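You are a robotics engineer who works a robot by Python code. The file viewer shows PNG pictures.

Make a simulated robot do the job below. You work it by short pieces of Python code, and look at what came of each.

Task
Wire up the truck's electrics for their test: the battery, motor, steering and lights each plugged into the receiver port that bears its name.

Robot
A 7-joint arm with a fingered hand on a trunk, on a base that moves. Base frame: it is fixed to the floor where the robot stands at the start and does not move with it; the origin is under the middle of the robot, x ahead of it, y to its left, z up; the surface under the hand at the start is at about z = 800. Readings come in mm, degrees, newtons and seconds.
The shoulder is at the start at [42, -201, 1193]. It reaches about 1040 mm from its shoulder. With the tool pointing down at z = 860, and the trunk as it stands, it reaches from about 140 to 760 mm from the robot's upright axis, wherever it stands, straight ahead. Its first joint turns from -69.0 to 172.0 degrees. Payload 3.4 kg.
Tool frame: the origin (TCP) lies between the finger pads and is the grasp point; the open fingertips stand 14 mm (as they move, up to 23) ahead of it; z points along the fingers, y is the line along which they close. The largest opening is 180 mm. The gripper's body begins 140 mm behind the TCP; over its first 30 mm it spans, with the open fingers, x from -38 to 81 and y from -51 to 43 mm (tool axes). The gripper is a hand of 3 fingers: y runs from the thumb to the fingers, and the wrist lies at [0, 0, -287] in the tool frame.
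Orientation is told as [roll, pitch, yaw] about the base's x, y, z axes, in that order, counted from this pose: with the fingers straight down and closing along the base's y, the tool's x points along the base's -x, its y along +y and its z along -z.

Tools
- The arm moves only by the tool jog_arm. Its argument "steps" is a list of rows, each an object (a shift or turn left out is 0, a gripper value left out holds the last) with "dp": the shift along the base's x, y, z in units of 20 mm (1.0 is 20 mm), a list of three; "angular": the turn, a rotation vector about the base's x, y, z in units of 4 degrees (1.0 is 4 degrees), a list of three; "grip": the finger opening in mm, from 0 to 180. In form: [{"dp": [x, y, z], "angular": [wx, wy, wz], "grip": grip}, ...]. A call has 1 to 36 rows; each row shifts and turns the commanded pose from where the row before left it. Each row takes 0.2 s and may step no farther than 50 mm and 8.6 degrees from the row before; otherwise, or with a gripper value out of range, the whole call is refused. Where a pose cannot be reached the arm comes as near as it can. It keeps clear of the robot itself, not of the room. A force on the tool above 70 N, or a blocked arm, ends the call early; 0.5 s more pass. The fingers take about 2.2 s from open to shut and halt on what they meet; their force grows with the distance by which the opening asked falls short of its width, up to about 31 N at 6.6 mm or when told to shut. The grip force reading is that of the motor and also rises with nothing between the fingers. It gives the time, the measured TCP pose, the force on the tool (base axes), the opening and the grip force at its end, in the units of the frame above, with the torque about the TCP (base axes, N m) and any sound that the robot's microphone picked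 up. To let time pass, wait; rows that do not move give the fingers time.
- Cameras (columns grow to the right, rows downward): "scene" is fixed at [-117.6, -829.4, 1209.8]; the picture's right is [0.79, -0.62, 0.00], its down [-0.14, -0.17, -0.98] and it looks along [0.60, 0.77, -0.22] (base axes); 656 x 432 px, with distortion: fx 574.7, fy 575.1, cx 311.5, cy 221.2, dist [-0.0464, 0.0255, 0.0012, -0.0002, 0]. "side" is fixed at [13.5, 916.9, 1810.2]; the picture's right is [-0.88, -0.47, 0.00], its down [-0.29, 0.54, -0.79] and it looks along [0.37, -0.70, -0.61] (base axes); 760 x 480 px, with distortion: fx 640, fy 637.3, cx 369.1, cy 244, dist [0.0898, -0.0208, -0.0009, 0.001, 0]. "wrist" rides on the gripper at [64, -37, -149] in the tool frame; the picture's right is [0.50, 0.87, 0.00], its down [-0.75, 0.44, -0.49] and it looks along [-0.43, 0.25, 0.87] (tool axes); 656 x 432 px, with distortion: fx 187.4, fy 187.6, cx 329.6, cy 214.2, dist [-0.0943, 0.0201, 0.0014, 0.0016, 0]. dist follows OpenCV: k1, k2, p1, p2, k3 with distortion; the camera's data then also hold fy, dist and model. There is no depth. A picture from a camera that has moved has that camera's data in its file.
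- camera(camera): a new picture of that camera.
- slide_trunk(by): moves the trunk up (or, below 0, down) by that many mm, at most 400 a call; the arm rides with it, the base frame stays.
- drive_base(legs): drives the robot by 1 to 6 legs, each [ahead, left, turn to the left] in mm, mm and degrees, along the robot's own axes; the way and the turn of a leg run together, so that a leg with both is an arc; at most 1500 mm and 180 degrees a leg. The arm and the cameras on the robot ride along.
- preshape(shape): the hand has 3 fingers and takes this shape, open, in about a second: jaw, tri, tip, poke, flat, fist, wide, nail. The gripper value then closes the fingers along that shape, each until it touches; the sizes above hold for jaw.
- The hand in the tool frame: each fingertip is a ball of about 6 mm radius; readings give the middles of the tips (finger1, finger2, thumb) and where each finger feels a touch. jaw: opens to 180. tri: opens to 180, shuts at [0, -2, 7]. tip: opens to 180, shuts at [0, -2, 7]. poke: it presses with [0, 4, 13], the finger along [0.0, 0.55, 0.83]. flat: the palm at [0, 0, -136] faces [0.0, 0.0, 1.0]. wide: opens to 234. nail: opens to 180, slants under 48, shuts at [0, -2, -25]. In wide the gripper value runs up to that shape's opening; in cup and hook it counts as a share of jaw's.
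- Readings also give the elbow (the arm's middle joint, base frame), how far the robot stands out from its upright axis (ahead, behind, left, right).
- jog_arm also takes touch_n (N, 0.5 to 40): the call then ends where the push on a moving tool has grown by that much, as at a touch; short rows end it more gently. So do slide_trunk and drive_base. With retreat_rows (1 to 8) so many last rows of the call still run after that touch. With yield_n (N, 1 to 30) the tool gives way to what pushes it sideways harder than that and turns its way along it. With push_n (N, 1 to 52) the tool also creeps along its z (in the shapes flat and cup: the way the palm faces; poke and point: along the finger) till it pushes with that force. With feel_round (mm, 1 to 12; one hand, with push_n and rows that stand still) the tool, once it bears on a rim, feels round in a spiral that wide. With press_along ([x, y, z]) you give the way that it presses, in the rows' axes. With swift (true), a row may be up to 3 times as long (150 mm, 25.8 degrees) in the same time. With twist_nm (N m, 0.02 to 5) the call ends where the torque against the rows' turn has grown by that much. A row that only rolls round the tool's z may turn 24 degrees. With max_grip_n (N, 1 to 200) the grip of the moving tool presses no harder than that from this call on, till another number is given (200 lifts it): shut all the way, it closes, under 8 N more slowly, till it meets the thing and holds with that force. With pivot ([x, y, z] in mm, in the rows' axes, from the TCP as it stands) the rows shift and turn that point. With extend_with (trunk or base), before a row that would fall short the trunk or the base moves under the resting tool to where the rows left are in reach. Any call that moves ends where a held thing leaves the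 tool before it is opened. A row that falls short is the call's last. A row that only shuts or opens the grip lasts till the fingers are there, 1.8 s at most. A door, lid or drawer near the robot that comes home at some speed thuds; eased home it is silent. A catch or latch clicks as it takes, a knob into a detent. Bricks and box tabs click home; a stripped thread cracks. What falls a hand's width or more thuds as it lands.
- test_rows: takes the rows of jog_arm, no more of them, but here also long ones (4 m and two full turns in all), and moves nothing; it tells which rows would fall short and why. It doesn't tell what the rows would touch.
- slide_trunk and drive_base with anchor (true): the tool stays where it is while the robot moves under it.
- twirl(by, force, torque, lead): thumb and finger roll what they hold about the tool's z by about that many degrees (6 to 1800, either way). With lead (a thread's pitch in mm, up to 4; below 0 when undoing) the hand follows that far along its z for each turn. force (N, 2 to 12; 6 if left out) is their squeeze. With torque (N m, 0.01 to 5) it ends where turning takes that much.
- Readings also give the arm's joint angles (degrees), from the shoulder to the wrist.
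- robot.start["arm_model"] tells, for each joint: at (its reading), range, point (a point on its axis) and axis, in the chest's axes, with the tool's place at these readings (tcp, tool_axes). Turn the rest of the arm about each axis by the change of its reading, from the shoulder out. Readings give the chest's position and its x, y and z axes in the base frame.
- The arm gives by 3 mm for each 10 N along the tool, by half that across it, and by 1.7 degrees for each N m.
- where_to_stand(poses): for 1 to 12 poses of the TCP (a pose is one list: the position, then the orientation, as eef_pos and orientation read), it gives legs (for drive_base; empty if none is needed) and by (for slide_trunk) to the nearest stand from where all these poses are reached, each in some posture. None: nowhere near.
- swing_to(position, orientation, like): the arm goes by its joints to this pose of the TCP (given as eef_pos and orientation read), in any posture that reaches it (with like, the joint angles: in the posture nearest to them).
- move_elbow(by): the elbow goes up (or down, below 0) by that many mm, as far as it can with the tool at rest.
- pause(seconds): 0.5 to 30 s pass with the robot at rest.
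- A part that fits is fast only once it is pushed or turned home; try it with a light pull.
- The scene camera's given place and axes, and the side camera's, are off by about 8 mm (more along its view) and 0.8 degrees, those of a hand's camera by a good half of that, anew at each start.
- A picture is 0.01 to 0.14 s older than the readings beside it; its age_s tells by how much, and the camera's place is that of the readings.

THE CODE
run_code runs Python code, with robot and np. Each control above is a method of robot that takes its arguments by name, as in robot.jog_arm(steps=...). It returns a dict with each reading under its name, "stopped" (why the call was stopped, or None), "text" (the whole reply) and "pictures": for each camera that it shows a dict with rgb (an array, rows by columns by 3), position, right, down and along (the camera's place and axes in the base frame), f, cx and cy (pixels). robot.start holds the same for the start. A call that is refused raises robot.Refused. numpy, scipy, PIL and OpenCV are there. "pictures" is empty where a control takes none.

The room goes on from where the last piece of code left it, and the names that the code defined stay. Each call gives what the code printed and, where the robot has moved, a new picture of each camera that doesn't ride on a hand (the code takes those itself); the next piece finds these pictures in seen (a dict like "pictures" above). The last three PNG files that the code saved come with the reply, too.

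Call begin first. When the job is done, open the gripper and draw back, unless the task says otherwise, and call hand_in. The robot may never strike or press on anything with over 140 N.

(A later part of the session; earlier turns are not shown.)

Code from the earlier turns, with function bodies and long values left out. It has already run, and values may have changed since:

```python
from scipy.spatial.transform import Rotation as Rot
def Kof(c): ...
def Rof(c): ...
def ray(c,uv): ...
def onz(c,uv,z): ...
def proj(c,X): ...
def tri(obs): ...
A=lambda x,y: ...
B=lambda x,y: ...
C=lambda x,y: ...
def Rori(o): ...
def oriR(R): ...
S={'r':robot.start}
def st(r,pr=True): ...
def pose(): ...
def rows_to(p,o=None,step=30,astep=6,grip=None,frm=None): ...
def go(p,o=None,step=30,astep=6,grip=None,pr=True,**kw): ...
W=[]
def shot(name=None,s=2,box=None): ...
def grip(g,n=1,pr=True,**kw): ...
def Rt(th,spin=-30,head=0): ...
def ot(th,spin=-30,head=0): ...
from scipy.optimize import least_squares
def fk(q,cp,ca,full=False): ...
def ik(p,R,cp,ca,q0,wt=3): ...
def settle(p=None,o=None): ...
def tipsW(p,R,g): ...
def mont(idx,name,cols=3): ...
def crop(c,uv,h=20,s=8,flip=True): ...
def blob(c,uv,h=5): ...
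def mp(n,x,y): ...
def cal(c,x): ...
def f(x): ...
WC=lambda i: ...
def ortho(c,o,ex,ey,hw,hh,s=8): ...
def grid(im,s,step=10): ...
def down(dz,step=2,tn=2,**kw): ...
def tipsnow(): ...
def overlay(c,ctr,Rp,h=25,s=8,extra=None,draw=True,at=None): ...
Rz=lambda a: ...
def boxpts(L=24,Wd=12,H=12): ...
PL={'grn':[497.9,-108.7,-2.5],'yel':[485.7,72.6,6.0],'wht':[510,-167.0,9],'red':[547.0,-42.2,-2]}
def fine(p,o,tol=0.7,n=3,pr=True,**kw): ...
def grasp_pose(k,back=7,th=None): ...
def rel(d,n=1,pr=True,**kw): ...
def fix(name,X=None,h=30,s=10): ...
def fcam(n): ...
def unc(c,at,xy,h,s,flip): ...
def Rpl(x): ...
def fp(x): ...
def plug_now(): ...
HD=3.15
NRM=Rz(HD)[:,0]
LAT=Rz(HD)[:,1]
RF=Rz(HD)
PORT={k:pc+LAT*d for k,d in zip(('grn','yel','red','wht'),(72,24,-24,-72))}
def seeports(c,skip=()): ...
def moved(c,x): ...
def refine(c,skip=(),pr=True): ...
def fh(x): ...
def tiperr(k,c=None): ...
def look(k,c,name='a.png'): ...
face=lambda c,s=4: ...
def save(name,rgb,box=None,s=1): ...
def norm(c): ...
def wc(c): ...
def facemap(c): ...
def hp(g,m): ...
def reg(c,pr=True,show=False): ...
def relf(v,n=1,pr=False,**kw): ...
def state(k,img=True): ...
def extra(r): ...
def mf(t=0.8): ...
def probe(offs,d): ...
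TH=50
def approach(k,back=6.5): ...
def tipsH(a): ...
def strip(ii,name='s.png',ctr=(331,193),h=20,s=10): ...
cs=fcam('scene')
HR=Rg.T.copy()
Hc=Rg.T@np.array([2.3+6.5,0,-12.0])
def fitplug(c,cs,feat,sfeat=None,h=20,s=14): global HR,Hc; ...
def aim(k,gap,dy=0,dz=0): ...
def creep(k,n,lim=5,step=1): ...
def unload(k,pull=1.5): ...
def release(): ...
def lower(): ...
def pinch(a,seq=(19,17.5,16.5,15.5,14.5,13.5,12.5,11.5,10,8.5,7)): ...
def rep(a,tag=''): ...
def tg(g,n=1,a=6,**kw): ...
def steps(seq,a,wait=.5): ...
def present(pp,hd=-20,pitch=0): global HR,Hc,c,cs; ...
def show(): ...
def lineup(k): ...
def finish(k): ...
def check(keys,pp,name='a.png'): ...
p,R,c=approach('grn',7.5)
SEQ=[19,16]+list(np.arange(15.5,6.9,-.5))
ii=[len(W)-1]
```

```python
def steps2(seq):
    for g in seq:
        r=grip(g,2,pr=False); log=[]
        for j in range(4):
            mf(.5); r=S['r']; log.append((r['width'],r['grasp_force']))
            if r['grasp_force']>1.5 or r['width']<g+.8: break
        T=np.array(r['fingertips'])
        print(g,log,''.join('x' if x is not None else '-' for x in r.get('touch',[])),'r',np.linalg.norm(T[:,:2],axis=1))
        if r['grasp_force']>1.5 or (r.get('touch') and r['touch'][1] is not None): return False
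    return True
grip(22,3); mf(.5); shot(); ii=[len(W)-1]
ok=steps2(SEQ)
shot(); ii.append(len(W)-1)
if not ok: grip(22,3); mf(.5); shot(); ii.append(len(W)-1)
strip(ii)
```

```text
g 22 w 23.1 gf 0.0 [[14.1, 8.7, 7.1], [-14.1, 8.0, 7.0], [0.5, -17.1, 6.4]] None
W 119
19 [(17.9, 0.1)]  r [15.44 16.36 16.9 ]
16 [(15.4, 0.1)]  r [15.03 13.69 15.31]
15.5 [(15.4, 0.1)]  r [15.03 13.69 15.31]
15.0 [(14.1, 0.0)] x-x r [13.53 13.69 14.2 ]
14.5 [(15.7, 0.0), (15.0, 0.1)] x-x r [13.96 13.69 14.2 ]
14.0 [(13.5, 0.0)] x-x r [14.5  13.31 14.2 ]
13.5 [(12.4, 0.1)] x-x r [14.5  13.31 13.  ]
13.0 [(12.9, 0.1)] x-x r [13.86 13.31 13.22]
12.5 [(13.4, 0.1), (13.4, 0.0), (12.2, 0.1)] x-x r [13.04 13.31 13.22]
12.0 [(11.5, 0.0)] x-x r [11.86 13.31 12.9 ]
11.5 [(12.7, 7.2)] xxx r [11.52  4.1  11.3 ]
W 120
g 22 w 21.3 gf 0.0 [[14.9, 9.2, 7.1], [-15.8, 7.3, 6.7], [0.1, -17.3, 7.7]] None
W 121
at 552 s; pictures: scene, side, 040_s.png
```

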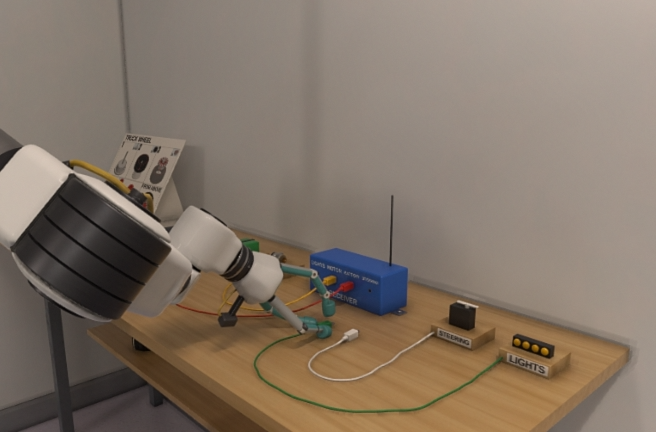

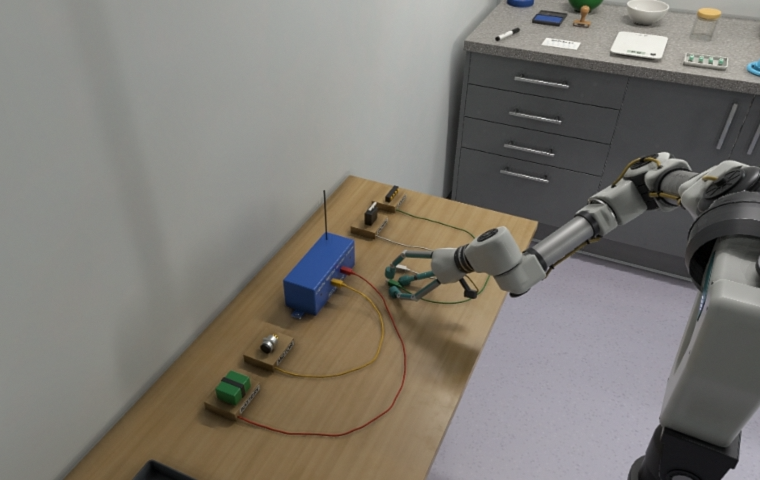

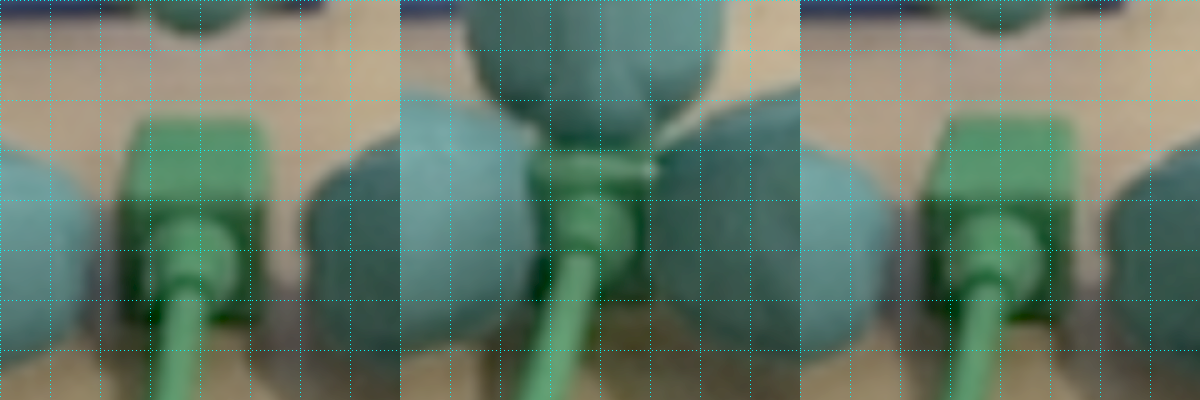

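```python
def steps3(seq,wait=2.5):
    for g in seq:
        r=grip(g,3,pr=False); log=[(r['width'],r['grasp_force'])]
        if r['grasp_force']<3:
            mf(.5); r=S['r']; log.append((r['width'],r['grasp_force']))
        if r['grasp_force']<3:
            mf(wait); r=S['r']; log.append((r['width'],r['grasp_force']))
        T=np.array(r['fingertips'])
        print(g,log,''.join('x' if x is not None else '-' for x in r.get('touch',[])),'r',np.linalg.norm(T[:,:2],axis=1))
        if r['grasp_force']>=3 or (r.get('touch') and r['touch'][1] is not None): return False
    return True
def attempt(seq,fn=steps3):
    mf(.5); shot(); ii=[len(W)-1]
    ok=fn(seq)
    shot(); ii.append(len(W)-1)
    if not ok: grip(22,3); mf(.5); shot(); ii.append(len(W)-1)
    strip(ii); return ok
rel([2.5,0.2,0],2)
ok=attempt([19,16,15,14.5,13.5,12.5,11.5,10,8.5,7])
```

```text
pos [491.4, -108.3, 819.1] ori [30.8, -41.4, -44.7] F [-0.7, -0.2, -0.1] T [0.0, 0.02, 0.01] w 22.3 gf 0.1 stop None
W 122
19 [(18.3, 0.0), (18.3, 0.0), (18.3, 0.2)]  r [16.3  15.73 16.42]
16 [(17.3, 0.1), (17.4, 0.1), (17.4, 0.1)]  r [15.34 13.64 15.8 ]
15 [(12.3, 1.9), (15.1, 3.2)] x-x r [13.76 11.47 13.8 ]
W 123
g 22 w 21.9 gf 0.0 [[15.6, 8.9, 6.8], [-14.8, 8.5, 6.6], [0.1, -17.5, 6.5]] None
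W 124
at 565 s; pictures: scene, side, 041_s.png
```

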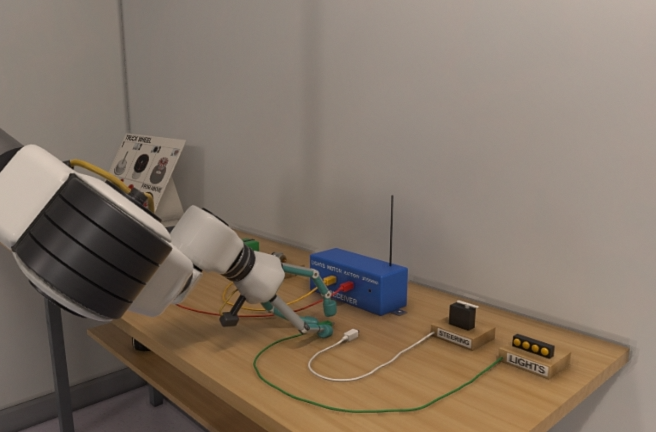

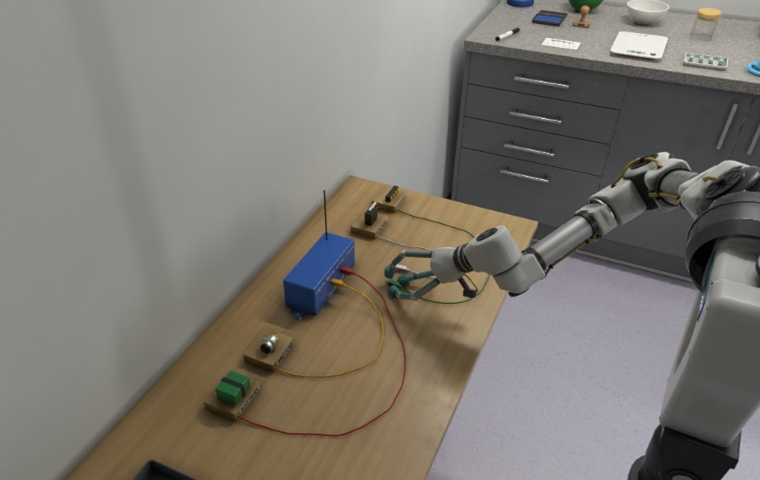

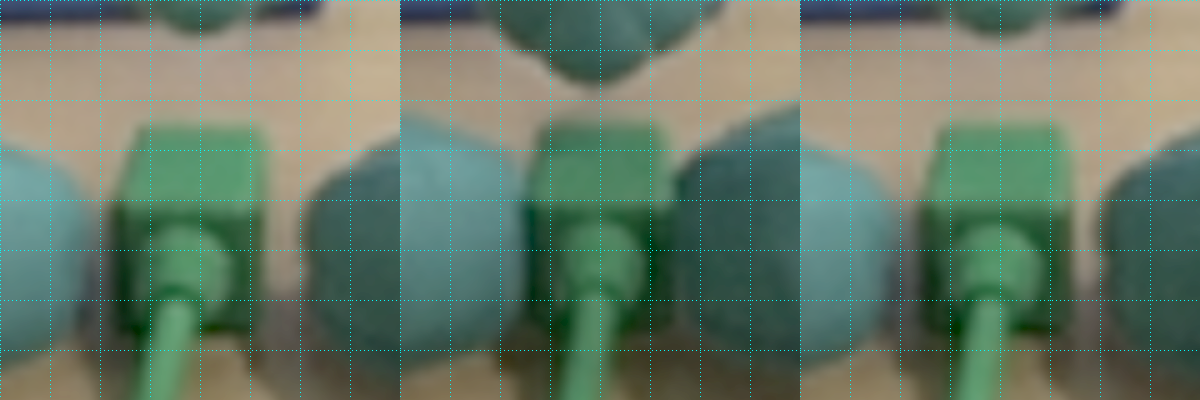

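```python
def steps4(end=7.0,step=.25):
    log=[]
    def one(g):
        r=grip(g,1,pr=False); log.append('%.2f:%.1f%s'%(g,r['width'],'*' if r.get('touch') else '')); 
        return r
    bad=lambda r: r['grasp_force']>1.5 or (r.get('touch') and r['touch'][1] is not None)
    grip(19,3,pr=False); grip(15.8,3,pr=False); mf(.5); r=S['r']; g=15.8; waits=0
    while g>end+1e-6 and not bad(r):
        if r.get('touch') and r['width']>g+.9 and waits<6: waits+=1
        else: g=max(end,g-step); waits=0
        r=one(g)
    if not bad(r): mf(1); r=S['r']
    print(' '.join(log)); print('gf',r['grasp_force'],r.get('touch'),np.linalg.norm(np.array(r['fingertips'])[:,:2],axis=1))
    return not bad(r)
def tries(n=3,**kw):
    mf(.5); shot(); ii=[len(W)-1]
    for j in range(n):
        ok=steps4(**kw)
        if not ok: grip(22,3,pr=False); mf(.5)
        shot(); ii.append(len(W)-1)
        if ok: break
    strip(ii); return ok
ok=tries(3); print(ok)
```

```text
W 125

gf 4.7 [[8.2, 2.8, 6.6], [0.6, -1.4, 9.0], [1.7, -9.2, 6.3]] [11.42  1.28 12.2 ]
W 126
15.55:14.3* 15.30:14.3* 15.05:14.3* 14.80:15.5 14.55:14.8 14.30:14.8* 14.05:14.8 13.80:14.2* 13.55:13.6* 13.30:13.4* 13.05:14.2* 13.05:13.4* 12.80:12.8* 12.55:12.7* 12.30:13.1* 12.05:11.6* 11.80:11.6* 11.55:12.1*
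gf 7.8 [[6.9, 2.9, 7.0], None, [1.8, -7.8, 7.1]] [10.5   5.52 11.81]
W 127
15.55:15.0 15.30:15.0 15.05:15.0 14.80:15.0 14.55:15.0 14.30:15.0 14.05:15.0 13.80:13.4* 13.55:13.1* 13.30:13.2* 13.05:13.5* 12.80:13.5* 12.55:12.1* 12.30:12.0* 12.05:12.0* 11.80:12.0* 11.55:13.6*
gf 4.2 [[9.0, 2.0, 7.0], None, [2.5, -8.6, 7.5]] [12.5  11.68 12.8 ]
W 128
False
at 597 s; pictures: scene, side, 042_s.png
```

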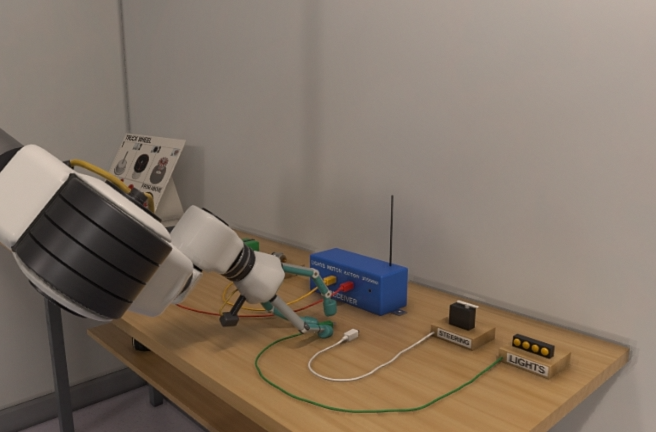

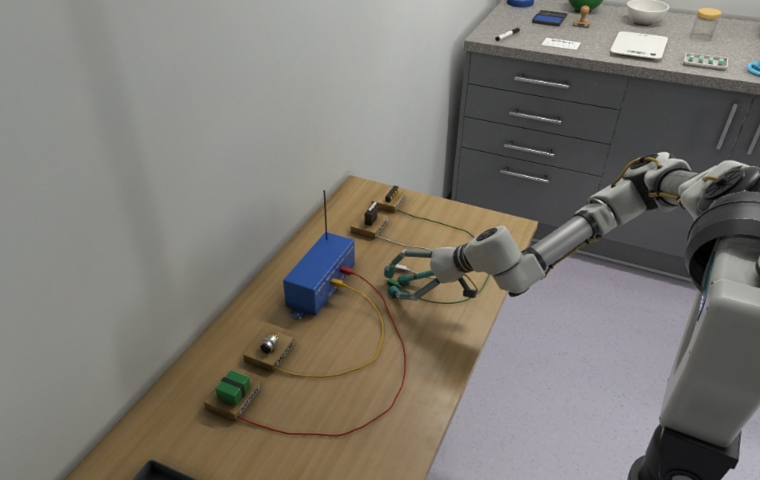

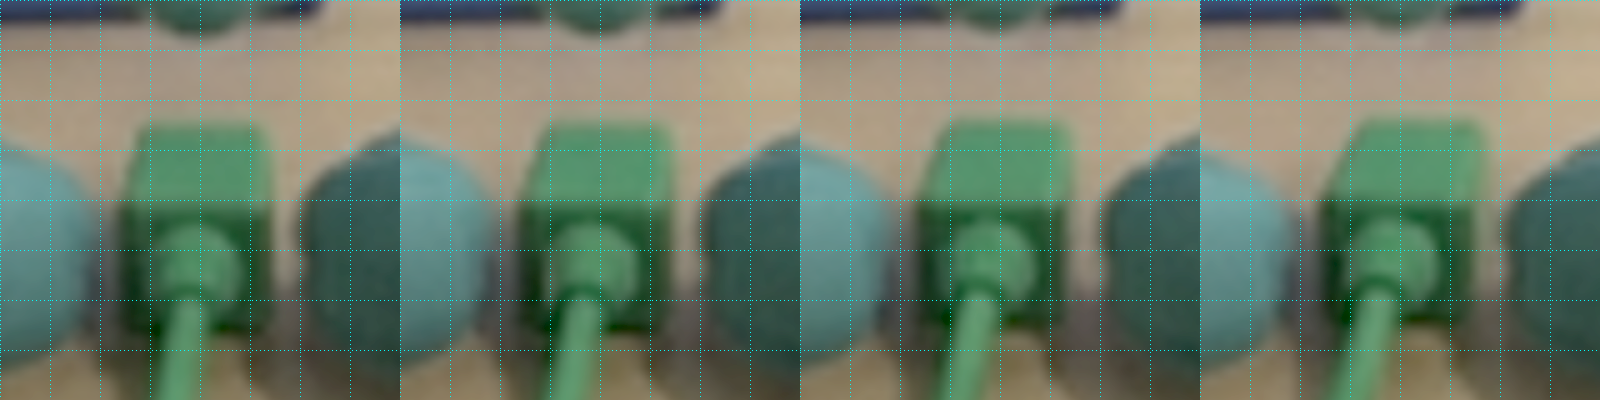

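```python
rel([0,0,40],5)
go([495,-108,885],ot(30,-30,-3),grip=100); settle(); c1=reg(wc(shot()))
SP=90
print(robot.test_rows(steps=rows_to([490,-108,885],ot(50,SP,-5)))['text'])
go([490,-108,885],ot(30,SP,-5),grip=30); go([490,-108,870],ot(50,SP,-5)); settle(); print(S['r']['joint angles'])
c2=reg(wc(shot('w.png')),show=False)
save('a.png',np.hstack([grid(ortho(cc,[500,-108,812],[0,-1,0],[-1,0,0],30,35,10),10) for cc in(c1,c2)]))
```

```text
pos [491.1, -108.0, 858.5] ori [30.7, -41.3, -44.8] F [0.4, -1.0, -0.3] T [0.0, -0.02, 0.01] w 21.8 gf 0.0 stop None
pos [495.0, -108.4, 886.2] ori [16.1, -25.7, -36.5] F [-0.1, 0.3, 0.5] T [0.02, -0.01, 0.0] w 100.4 gf 0.1 stop None
W 129
reg [ 1.03  0.65 -1.03  0.11 -0.   -0.05] ncc 0.88 n 43028
every row is in reach
fingertips at the last pose, as now bent (base frame): [[474.0, -155.0, 857.0], [481.0, -59.0, 858.0], [532.0, -112.0, 922.0]]
pos [490.0, -108.0, 883.1] ori [-29.6, -0.2, 85.3] F [0.4, 0.2, -0.2] T [0.0, 0.0, 0.0] w 31.6 gf 0.1 stop None
pos [489.7, -108.2, 869.9] ori [-50.0, 0.0, 84.7] F [0.2, 0.4, 0.8] T [-0.01, -0.02, -0.02] w 31.8 gf 0.1 stop None
[60.0, 64.2, -96.7, 122.1, 2.7, -62.0, -85.4]
W 130
reg [ 0.81  0.63 -0.39  0.06 -0.06 -0.26] ncc 0.86 n 31181
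at 606 s; pictures: scene, side, 043_w.png, 044_a.png
```

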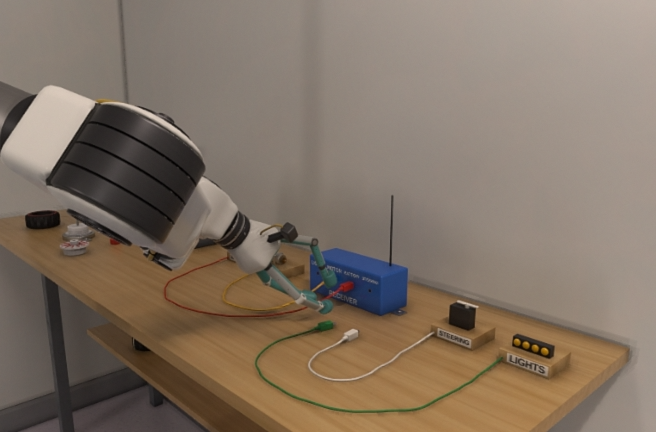

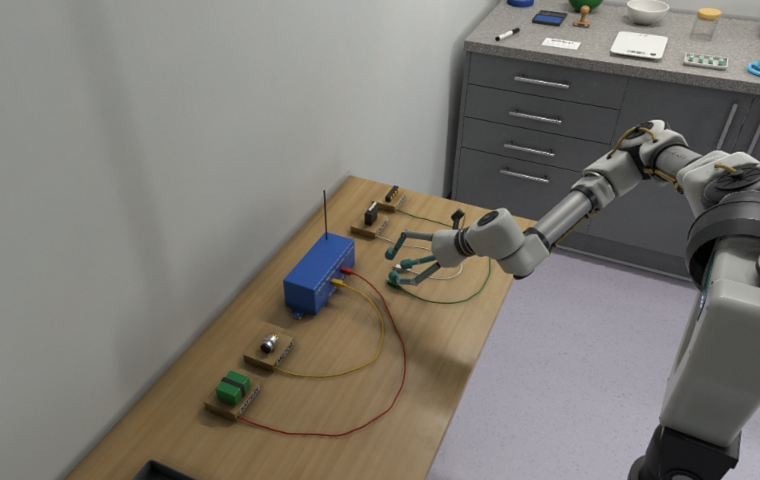

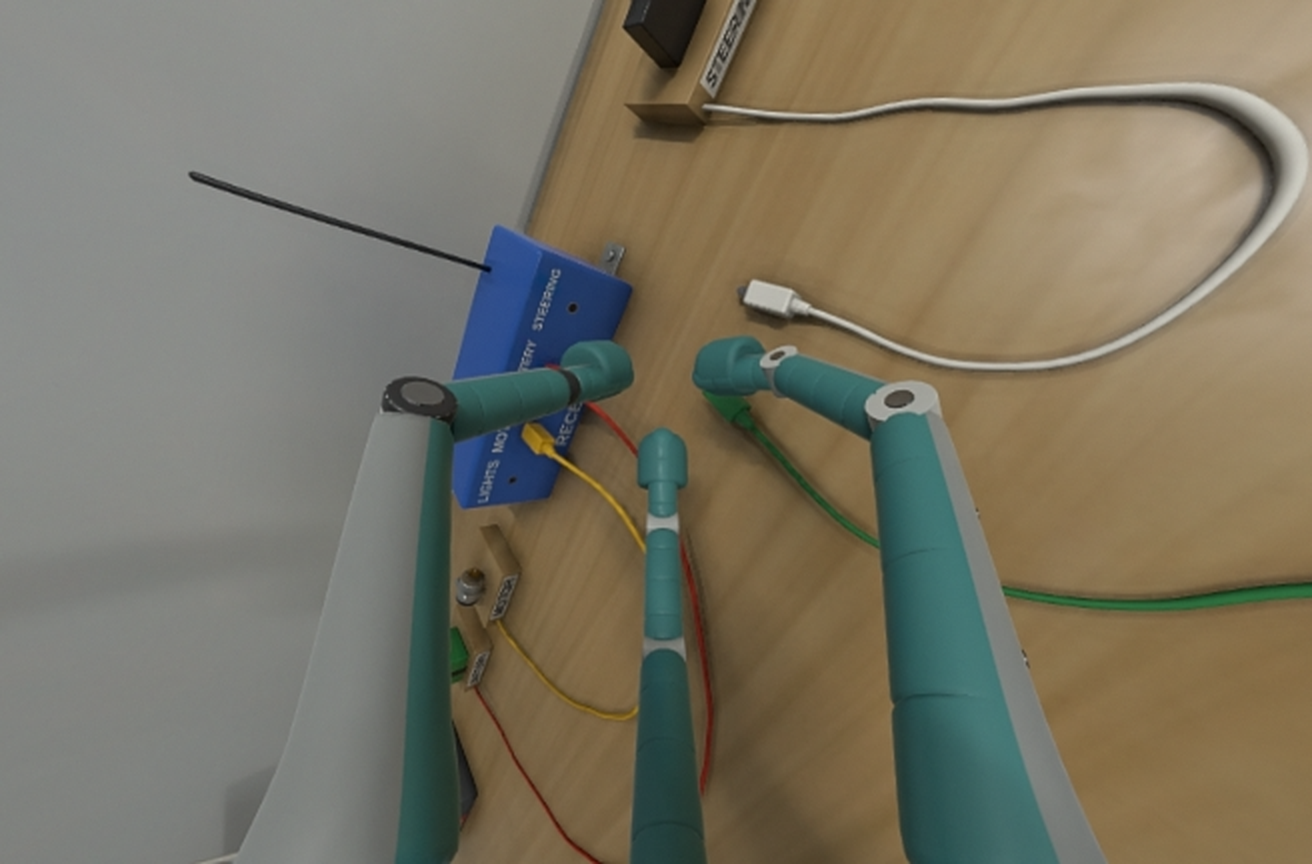

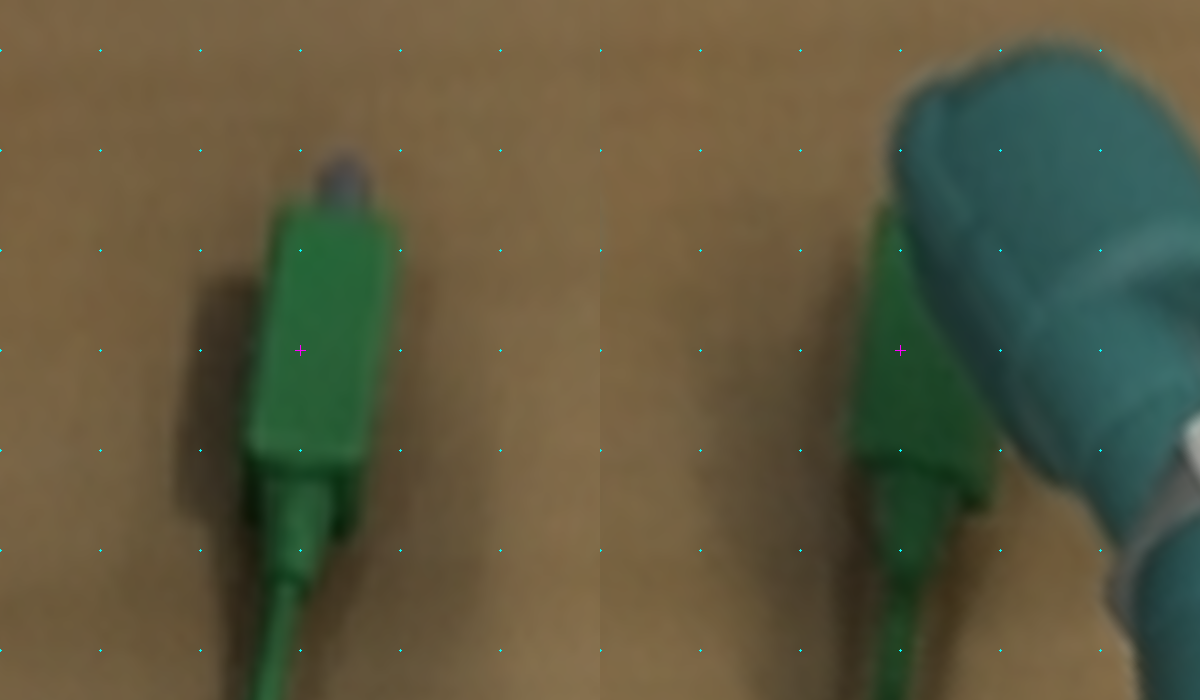

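```python
PL['grn']=[501.3,-110.2,-8]
def grasp_pose(k,back=7,th=None):
    x,y,a=PL[k]; th=th or TH
    R=Rt(th,SP,a); M=np.array([x,y,807.5])-back*Rz(a)[:,0]
    low=Rz(a)@np.array([-np.cos(np.radians(th)),0,-np.sin(np.radians(th))])
    return M-7*R[:,2]-7.2*low,R
p,R,c=approach('grn',7.5)
```

```text
pos [493.4, -109.3, 839.0] ori [-50.0, 0.0, 82.2] F [-0.2, 0.1, 0.2] T [0.0, 0.01, 0.02] w 25.9 gf 0.0 stop None
W 131
reg [ 0.06  0.55  0.2   0.04 -0.04 -0.13] ncc 0.91 n 28540
err [ 0.62  0.84 21.23] [57.2, 61.2, -96.8, 118.1, 0.0, -62.9, -81.8]
at 608 s; pictures: scene, side, 045_a.png
```

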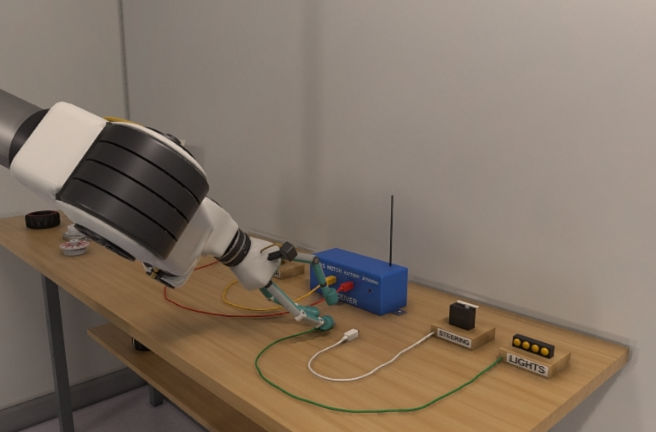

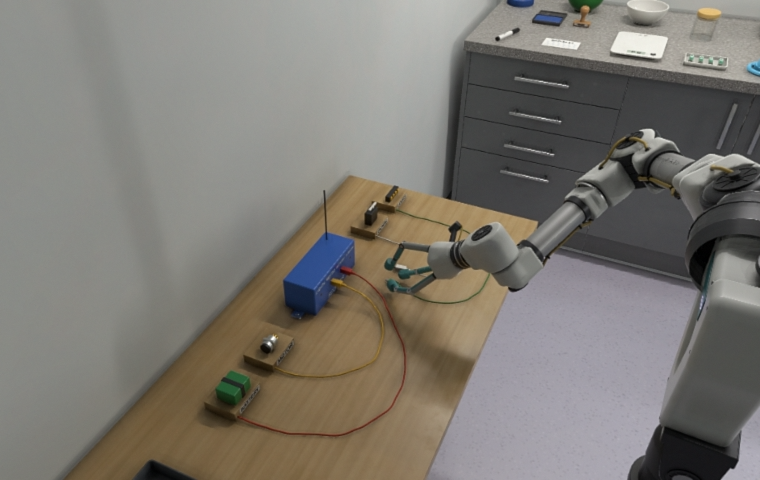

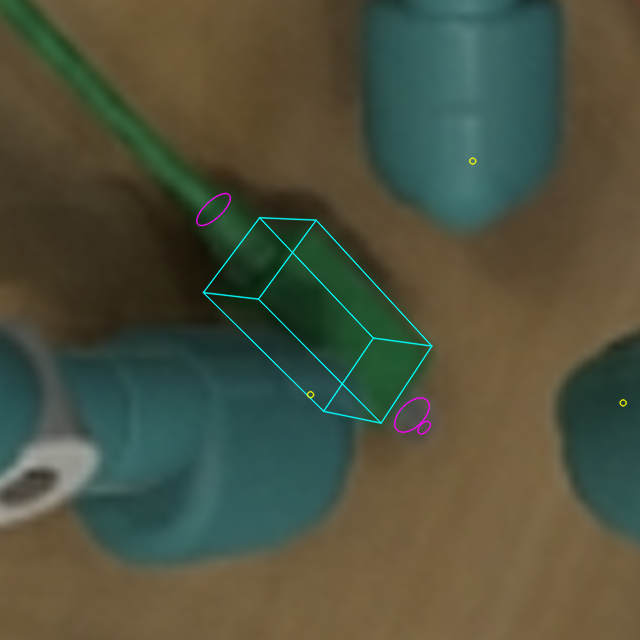

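```python
def steps5(seq):
    for g in seq:
        r=grip(g,2,pr=False); log=[(r['width'],r['grasp_force'])]
        mf(.7); r=S['r']; log.append((r['width'],r['grasp_force']))
        T=np.array(r['fingertips'])
        print(g,log,''.join('x' if x is not None else '-' for x in r.get('touch',[])),'r',np.linalg.norm(T[:,:2],axis=1),'z',T[:,2])
        if r['grasp_force']>=3 or (r.get('touch') and r['touch'][2] is not None): return False
    return True
def strip(ii,name='s.png',ctr=(335,198),h=25,s=9):
    ims=[]
    for i in ii:
        im=crop(W[i],ctr,h,s).astype(float); im=255*(im/255)**.6*1.1
        im=im.clip(0,255).astype('u1')
        for t in range(0,2*h*s,5*s): im[t,::4]=(0,255,255); im[::4,t]=(0,255,255)
        ims.append(im)
    save(name,np.hstack(ims))
rel([-.4,-0.6,0]); lower()
ok=attempt([19,16]+list(np.arange(15,6.9,-1)),steps5)
```

```text
pos [492.9, -109.0, 839.5] ori [-50.0, 0.0, 82.2] F [0.3, 0.0, 0.7] T [-0.03, -0.01, 0.03] w 25.9 gf 0.0 stop None
g 22 w 17.6 gf 0.1 [[6.4, 4.6, 5.0], [-7.0, 4.0, 4.7], [0.2, -9.8, 5.4]] None
pos [492.3, -109.8, 827.6] ori [-50.0, 0.0, 82.2] F [-0.3, -0.4, -1.0] T [-0.01, 0.02, 0.02] w 21.1 gf 0.0 stop None
pos [492.9, -109.6, 818.6] ori [-50.0, 0.0, 82.2] F [-0.4, -0.8, 0.4] T [0.01, -0.03, 0.05] w 21.5 gf 0.0 stop stopped in row 12: the force on the tool changed by as much as was asked; the commanded pose now lies on the row's line, as far along as the tool got
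None [[15.5, 8.2, 7.2], [-15.7, 8.1, 7.3], [-0.4, -17.1, 6.5]]
[-0.07 -0.11  0.48]
W 132
19 [(18.8, 0.0), (19.0, 0.2)]  r [15.39 17.2  16.  ] z [7.6 6.9 7.1]
16 [(16.4, 0.1), (15.5, 0.1)]  r [15.16 13.26 14.5 ] z [8.1 8.5 6.9]
15.0 [(14.8, 0.0), (14.8, 0.0)]  r [15.16 13.26 14.5 ] z [8.1 8.5 6.9]
14.0 [(14.3, 0.1), (14.3, 0.0)]  r [13.72 14.91 14.5 ] z [7.8 7.6 6.9]
13.0 [(12.9, 0.0), (12.9, 0.0)] xx- r [13.72 13.5  12.8 ] z [7.8 7.9 7.5]
12.0 [(13.2, 0.1), (13.1, 0.1)] xx- r [12.62 12.36 12.8 ] z [6.7 7.1 7.5]
11.0 [(9.4, 0.0), (10.8, 0.0)] xx- r [13.31 13.31 11.9 ] z [8.6 7.6 7.5]
10.0 [(11.8, 0.1), (10.8, 0.1)] xx- r [13.15 12.61 11.9 ] z [6.9 8.2 7.5]
9.0 [(8.7, 0.1), (8.7, 0.0)] xx- r [12.59 12.52 10.2 ] z [8.3 8.1 8.3]
8.0 [(9.3, 0.1), (9.3, 0.0)] xx- r [12.02 10.87  9.53] z [7.9 7.  6.8]
7.0 [(9.2, 0.1), (9.1, 0.0)] xx- r [11.23 12.28  9.53] z [7.9 8.  6.8]
W 133
at 631 s; pictures: scene, side, 046_s.png
```

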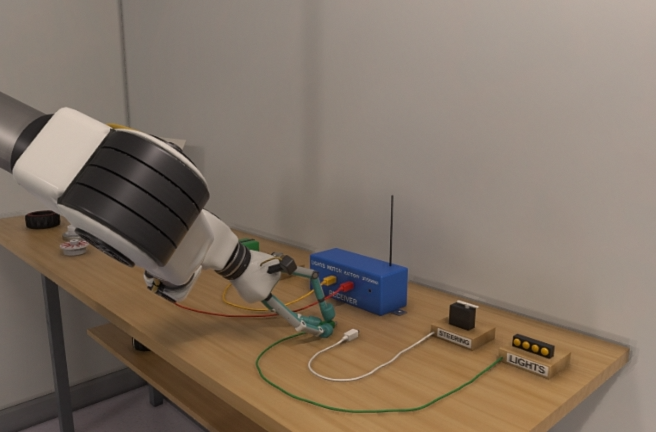

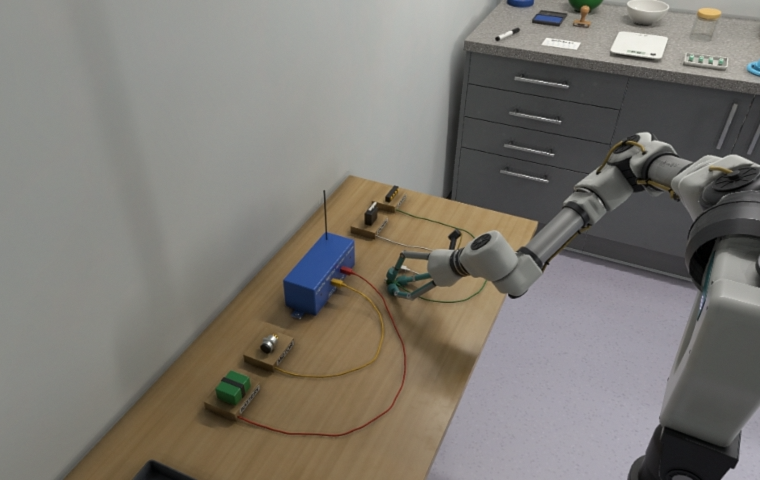

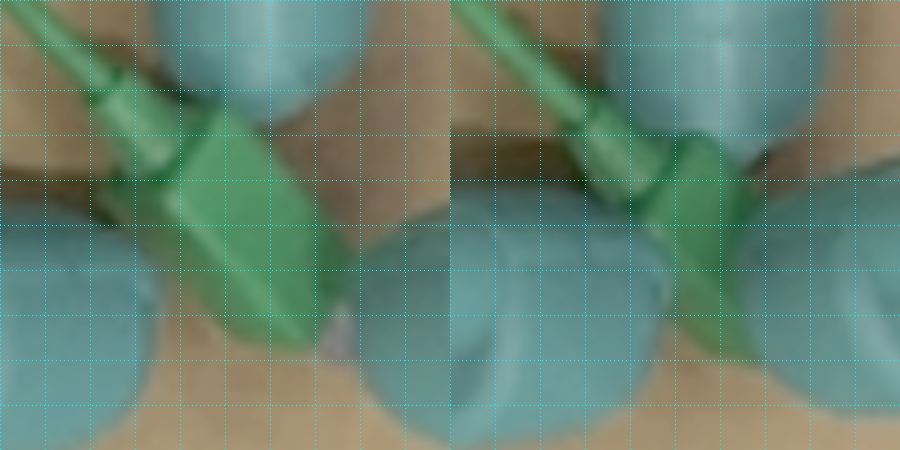

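```python
def present(pp,hd=-20,pitch=0):
    global Hc,HR,c,cs
    rel([0,0,24],8); 
    go(pp,ot(TH,SP,hd),step=10,astep=3); settle()
    for j in range(2): mf(.8); shot()
    print(S['r'].get('touch'),S['r']['grasp_force'],S['r']['fingertips'])
    c=reg(wc(W[-1])); cs=fcam('scene')
    Rg=Rt(TH,SP,0); HR=Rg.T@Rpl([0,pitch,0]); Hc=Rg.T@np.array([11.4,0,-13])
    show()
present([495,-115,862],-25,1)
```

```text
pos [491.6, -110.7, 842.6] ori [-50.0, 0.0, 82.1] F [0.3, -0.5, -0.2] T [-0.02, 0.0, -0.02] w 9.3 gf 0.1 stop None
pos [497.0, -113.0, 861.9] ori [-50.2, 0.1, 65.2] F [0.4, 0.1, 0.2] T [-0.03, 0.03, 0.0] w 9.2 gf 0.1 stop None
W 134
W 135
[[7.4, 4.5, 7.0], [-5.2, 4.8, 6.7], None] 0.1 [[10.6, 4.4, 7.2], [-10.1, 5.5, 7.3], [-0.8, -9.5, 6.8]]
reg [ 0.71  0.32 -0.04  0.02 -0.01 -0.22] ncc 0.89 n 31206
at 637 s; pictures: scene, side, 047_b.png
```

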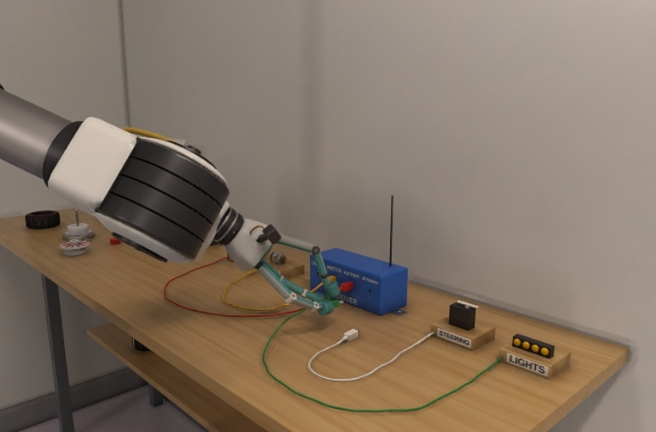

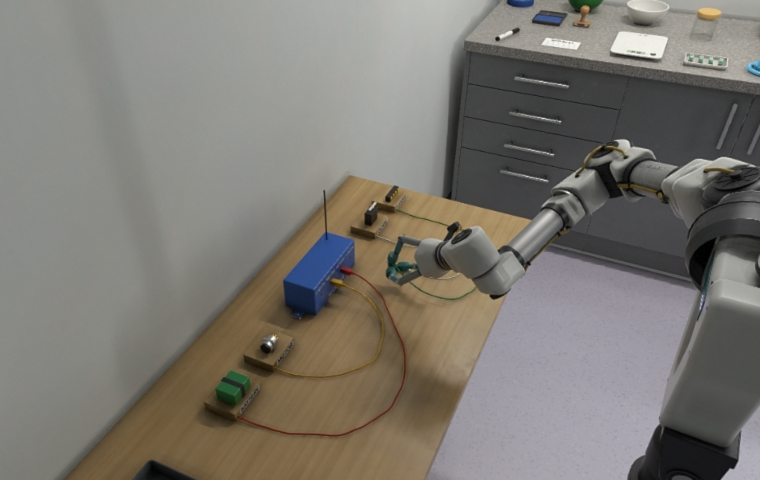

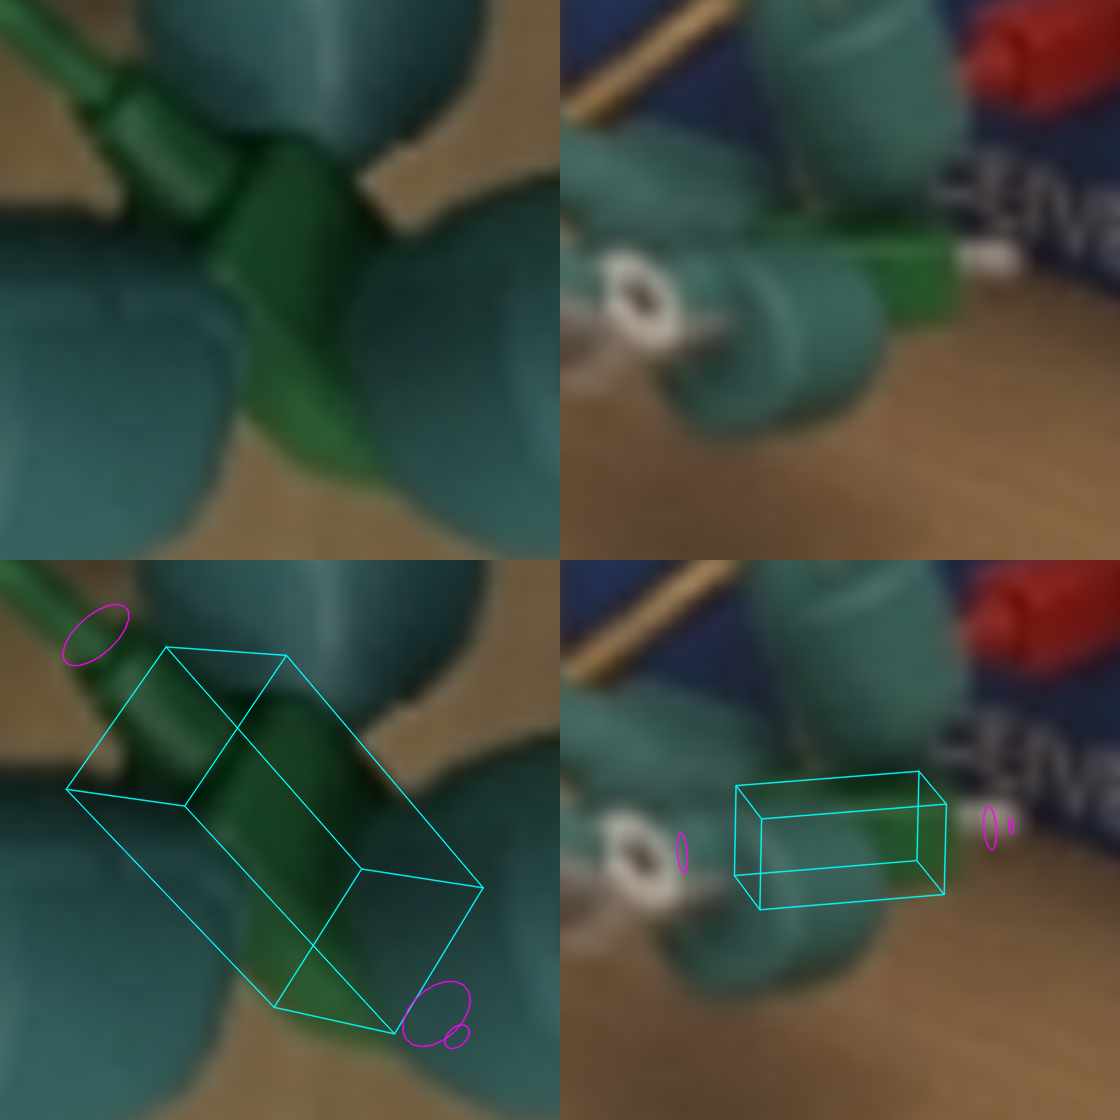

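```python
def fitplug(c,cs,feat,sfeat=None,h=20,s=14):
    global Hc,HR
    at_=c['tcp']+c['R']@Hc
    Wf=[(v,unc(c,at_,xy,h,s,True),np.array(wt,float)) for v,xy,wt in feat]
    Sf=[(v,unc(cs,at_,xy,h,s,False),np.array(wt,float)) for v,xy,wt in (sfeat or [])]
    def f(x):
        Rp=HR@Rot.from_rotvec(np.radians(x[3:])).as_matrix()
        T=lambda v:c['tcp']+c['R']@(Hc+x[:3]+Rp@np.array(v,float))
        return np.r_[np.concatenate([(proj(c,T(v))[0]-u)*wt for v,u,wt in Wf]+[(proj(cs,T(v))[0]-u)*wt for v,u,wt in Sf]),x[:3]/3*.3,x[3:]/10*.3]
    ss=least_squares(f,np.zeros(6)); print('d',ss.x,'res',ss.fun[:-6])
    Hc=Hc+ss.x[:3]; HR=HR@Rot.from_rotvec(np.radians(ss.x[3:])).as_matrix()
    print('in hand',Rt(TH,SP,0)@Hc,Rot.from_matrix(Rt(TH,SP,0)@HR).as_euler('ZYX',degrees=True))
def aim(k,gap,dy=0,dz=0):
    a=HR[:,0]; Rg=Rt(TH,SP,HD); v=Rg@a
    Q=Rot.align_vectors([NRM],[v])[0].as_matrix(); R=Q@Rg
    return PORT[k]-NRM*gap+LAT*dy+[0,0,dz]-R@(Hc+22*a),R
fitplug(c,cs,[([-11.6,5.6,5.6],(303,134),(.8,.8)),([-11.6,-5.6,5.6],(208,260),(.8,.8)),([11.6,-5.6,-5.6],(298,468),(.6,.8)),([11.6,-5.6,5.6],(408,490),(.3,1)),([-20,0,0],(113,100),(.8,.8))],
 [([22,0,0],(461,257),(1,1.2)),([12,0,0],(390,264),(.7,.7))])
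show()
p,R=aim('grn',8); print(p)
go([490,-100,905],oriR(R),step=10,astep=3)
r=go([490,30,905],oriR(R),step=8,touch_n=4); print(mf(),S['r'].get('touch'))
```

```text
d [ 0.64 -1.81  0.8  -0.57 -1.51 -1.2 ] res [ 0.16  0.44  0.16 -0.27  0.05 -0.03 -0.02 -0.02 -0.32 -0.09  0.15 -0.02 -0.17  0.02]
in hand [ 13.18  -0.64 -12.13] [-1.19 -0.52 -0.57]
[564.55  35.92 856.12]
pos [488.8, -100.7, 903.9] ori [-49.6, -0.2, 94.2] F [-0.6, 0.1, -0.5] T [0.03, 0.02, 0.02] w 9.4 gf 0.1 stop None
pos [491.1, 30.0, 906.4] ori [-49.2, 0.1, 94.1] F [1.2, 0.7, -0.1] T [-0.01, 0.01, 0.01] w 9.4 gf 0.1 stop None
[-0.1  -0.18  0.23] [[6.8, 5.2, 7.4], [-5.8, 4.4, 7.2], None]
at 646 s; pictures: scene, side, 048_b.png
```

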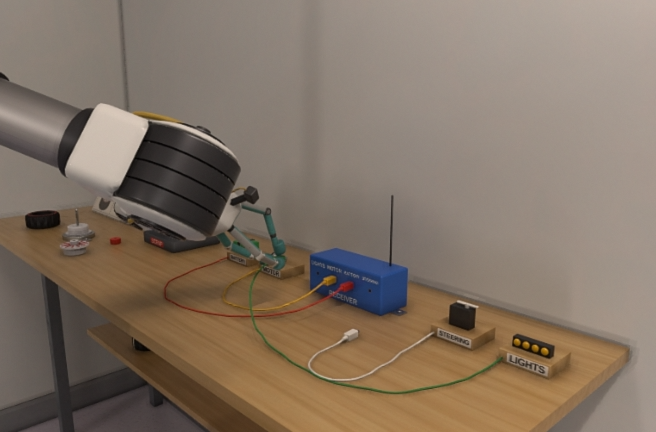

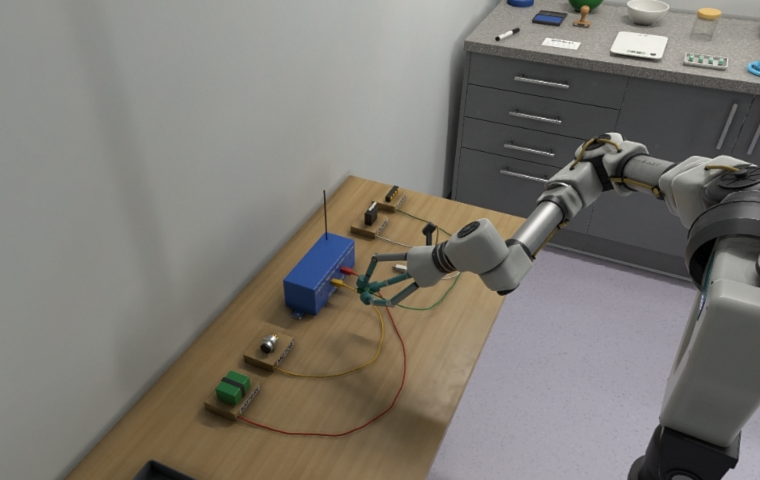

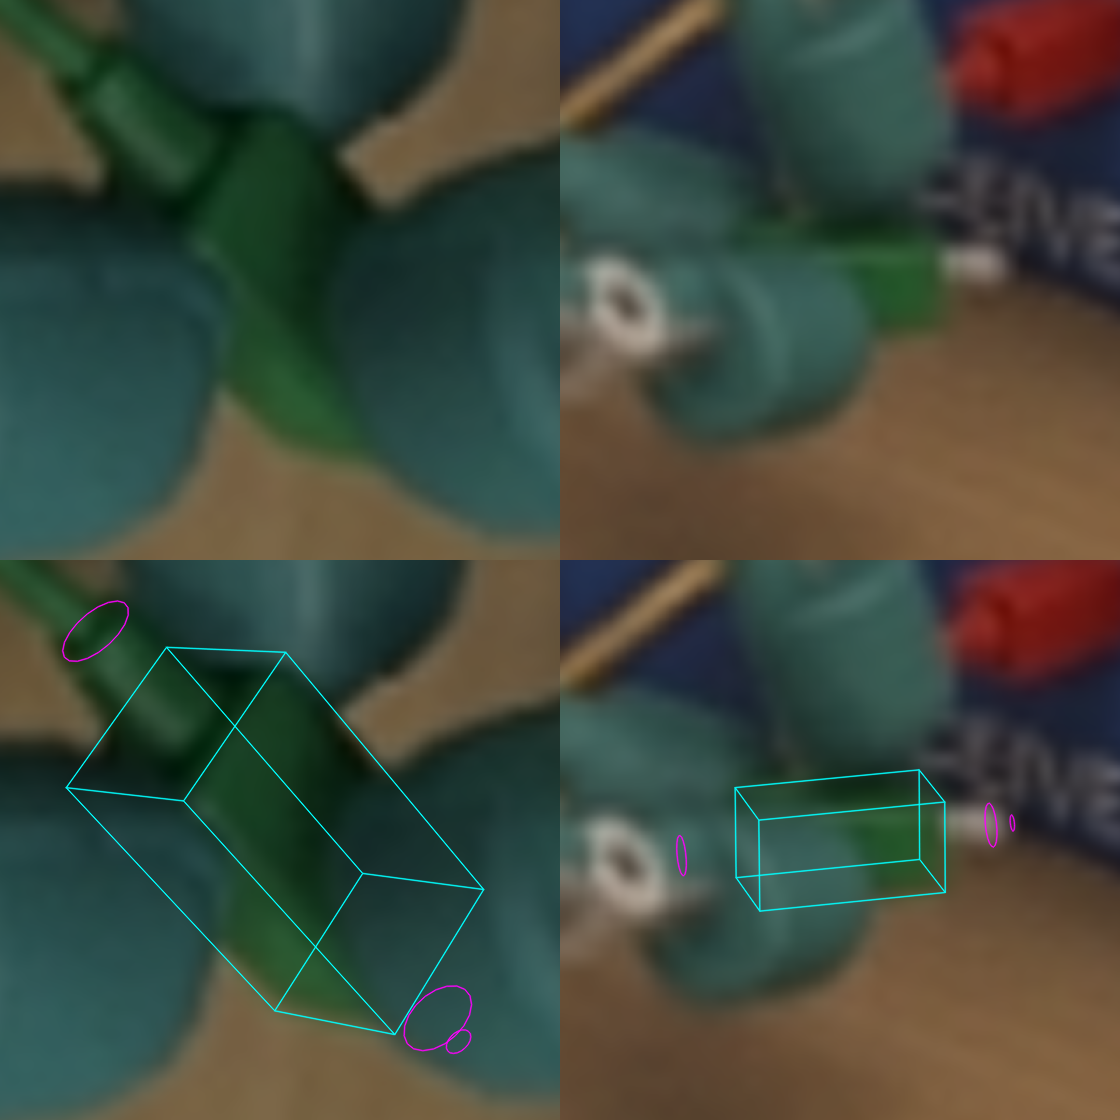

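```python
go([515,33,880],oriR(R),step=8)
c=lineup('grn')
```

```text
pos [515.9, 33.1, 878.8] ori [-49.3, 0.1, 94.6] F [-0.3, -0.7, 0.1] T [0.02, -0.01, -0.01] w 9.0 gf 0.0 stop None
[564.55  35.92 856.12] [-49.48  -0.01  94.34]
pos [523.0, 32.9, 861.2] ori [-49.6, -0.4, 94.1] F [-0.5, -0.1, 0.1] T [0.03, 0.0, 0.03] w 9.0 gf 0.0 stop None
pos [553.7, 35.9, 855.5] ori [-49.1, 0.0, 94.7] F [-0.7, 0.8, -0.2] T [0.0, 0.0, -0.01] w 9.4 gf 0.0 stop None
pos [566.0, 37.1, 856.6] ori [-49.6, 0.1, 94.1] F [-0.1, -0.7, -0.8] T [0.0, -0.05, 0.0] w 9.4 gf 0.0 stop None
W 136
tip [-6.81  0.73 -0.47] F [0.14 0.13 0.05] gf 0.1 w 9.4 [[10.5, 6.5, 7.2], [-10.1, 5.5, 7.3], [-0.8, -9.5, 6.8]]
[63.9, 44.1, -96.6, 108.4, 9.0, -60.9, -92.2] [160.7, -279.5, 1116.5]
at 652 s; pictures: scene, side, 049_a.png
```

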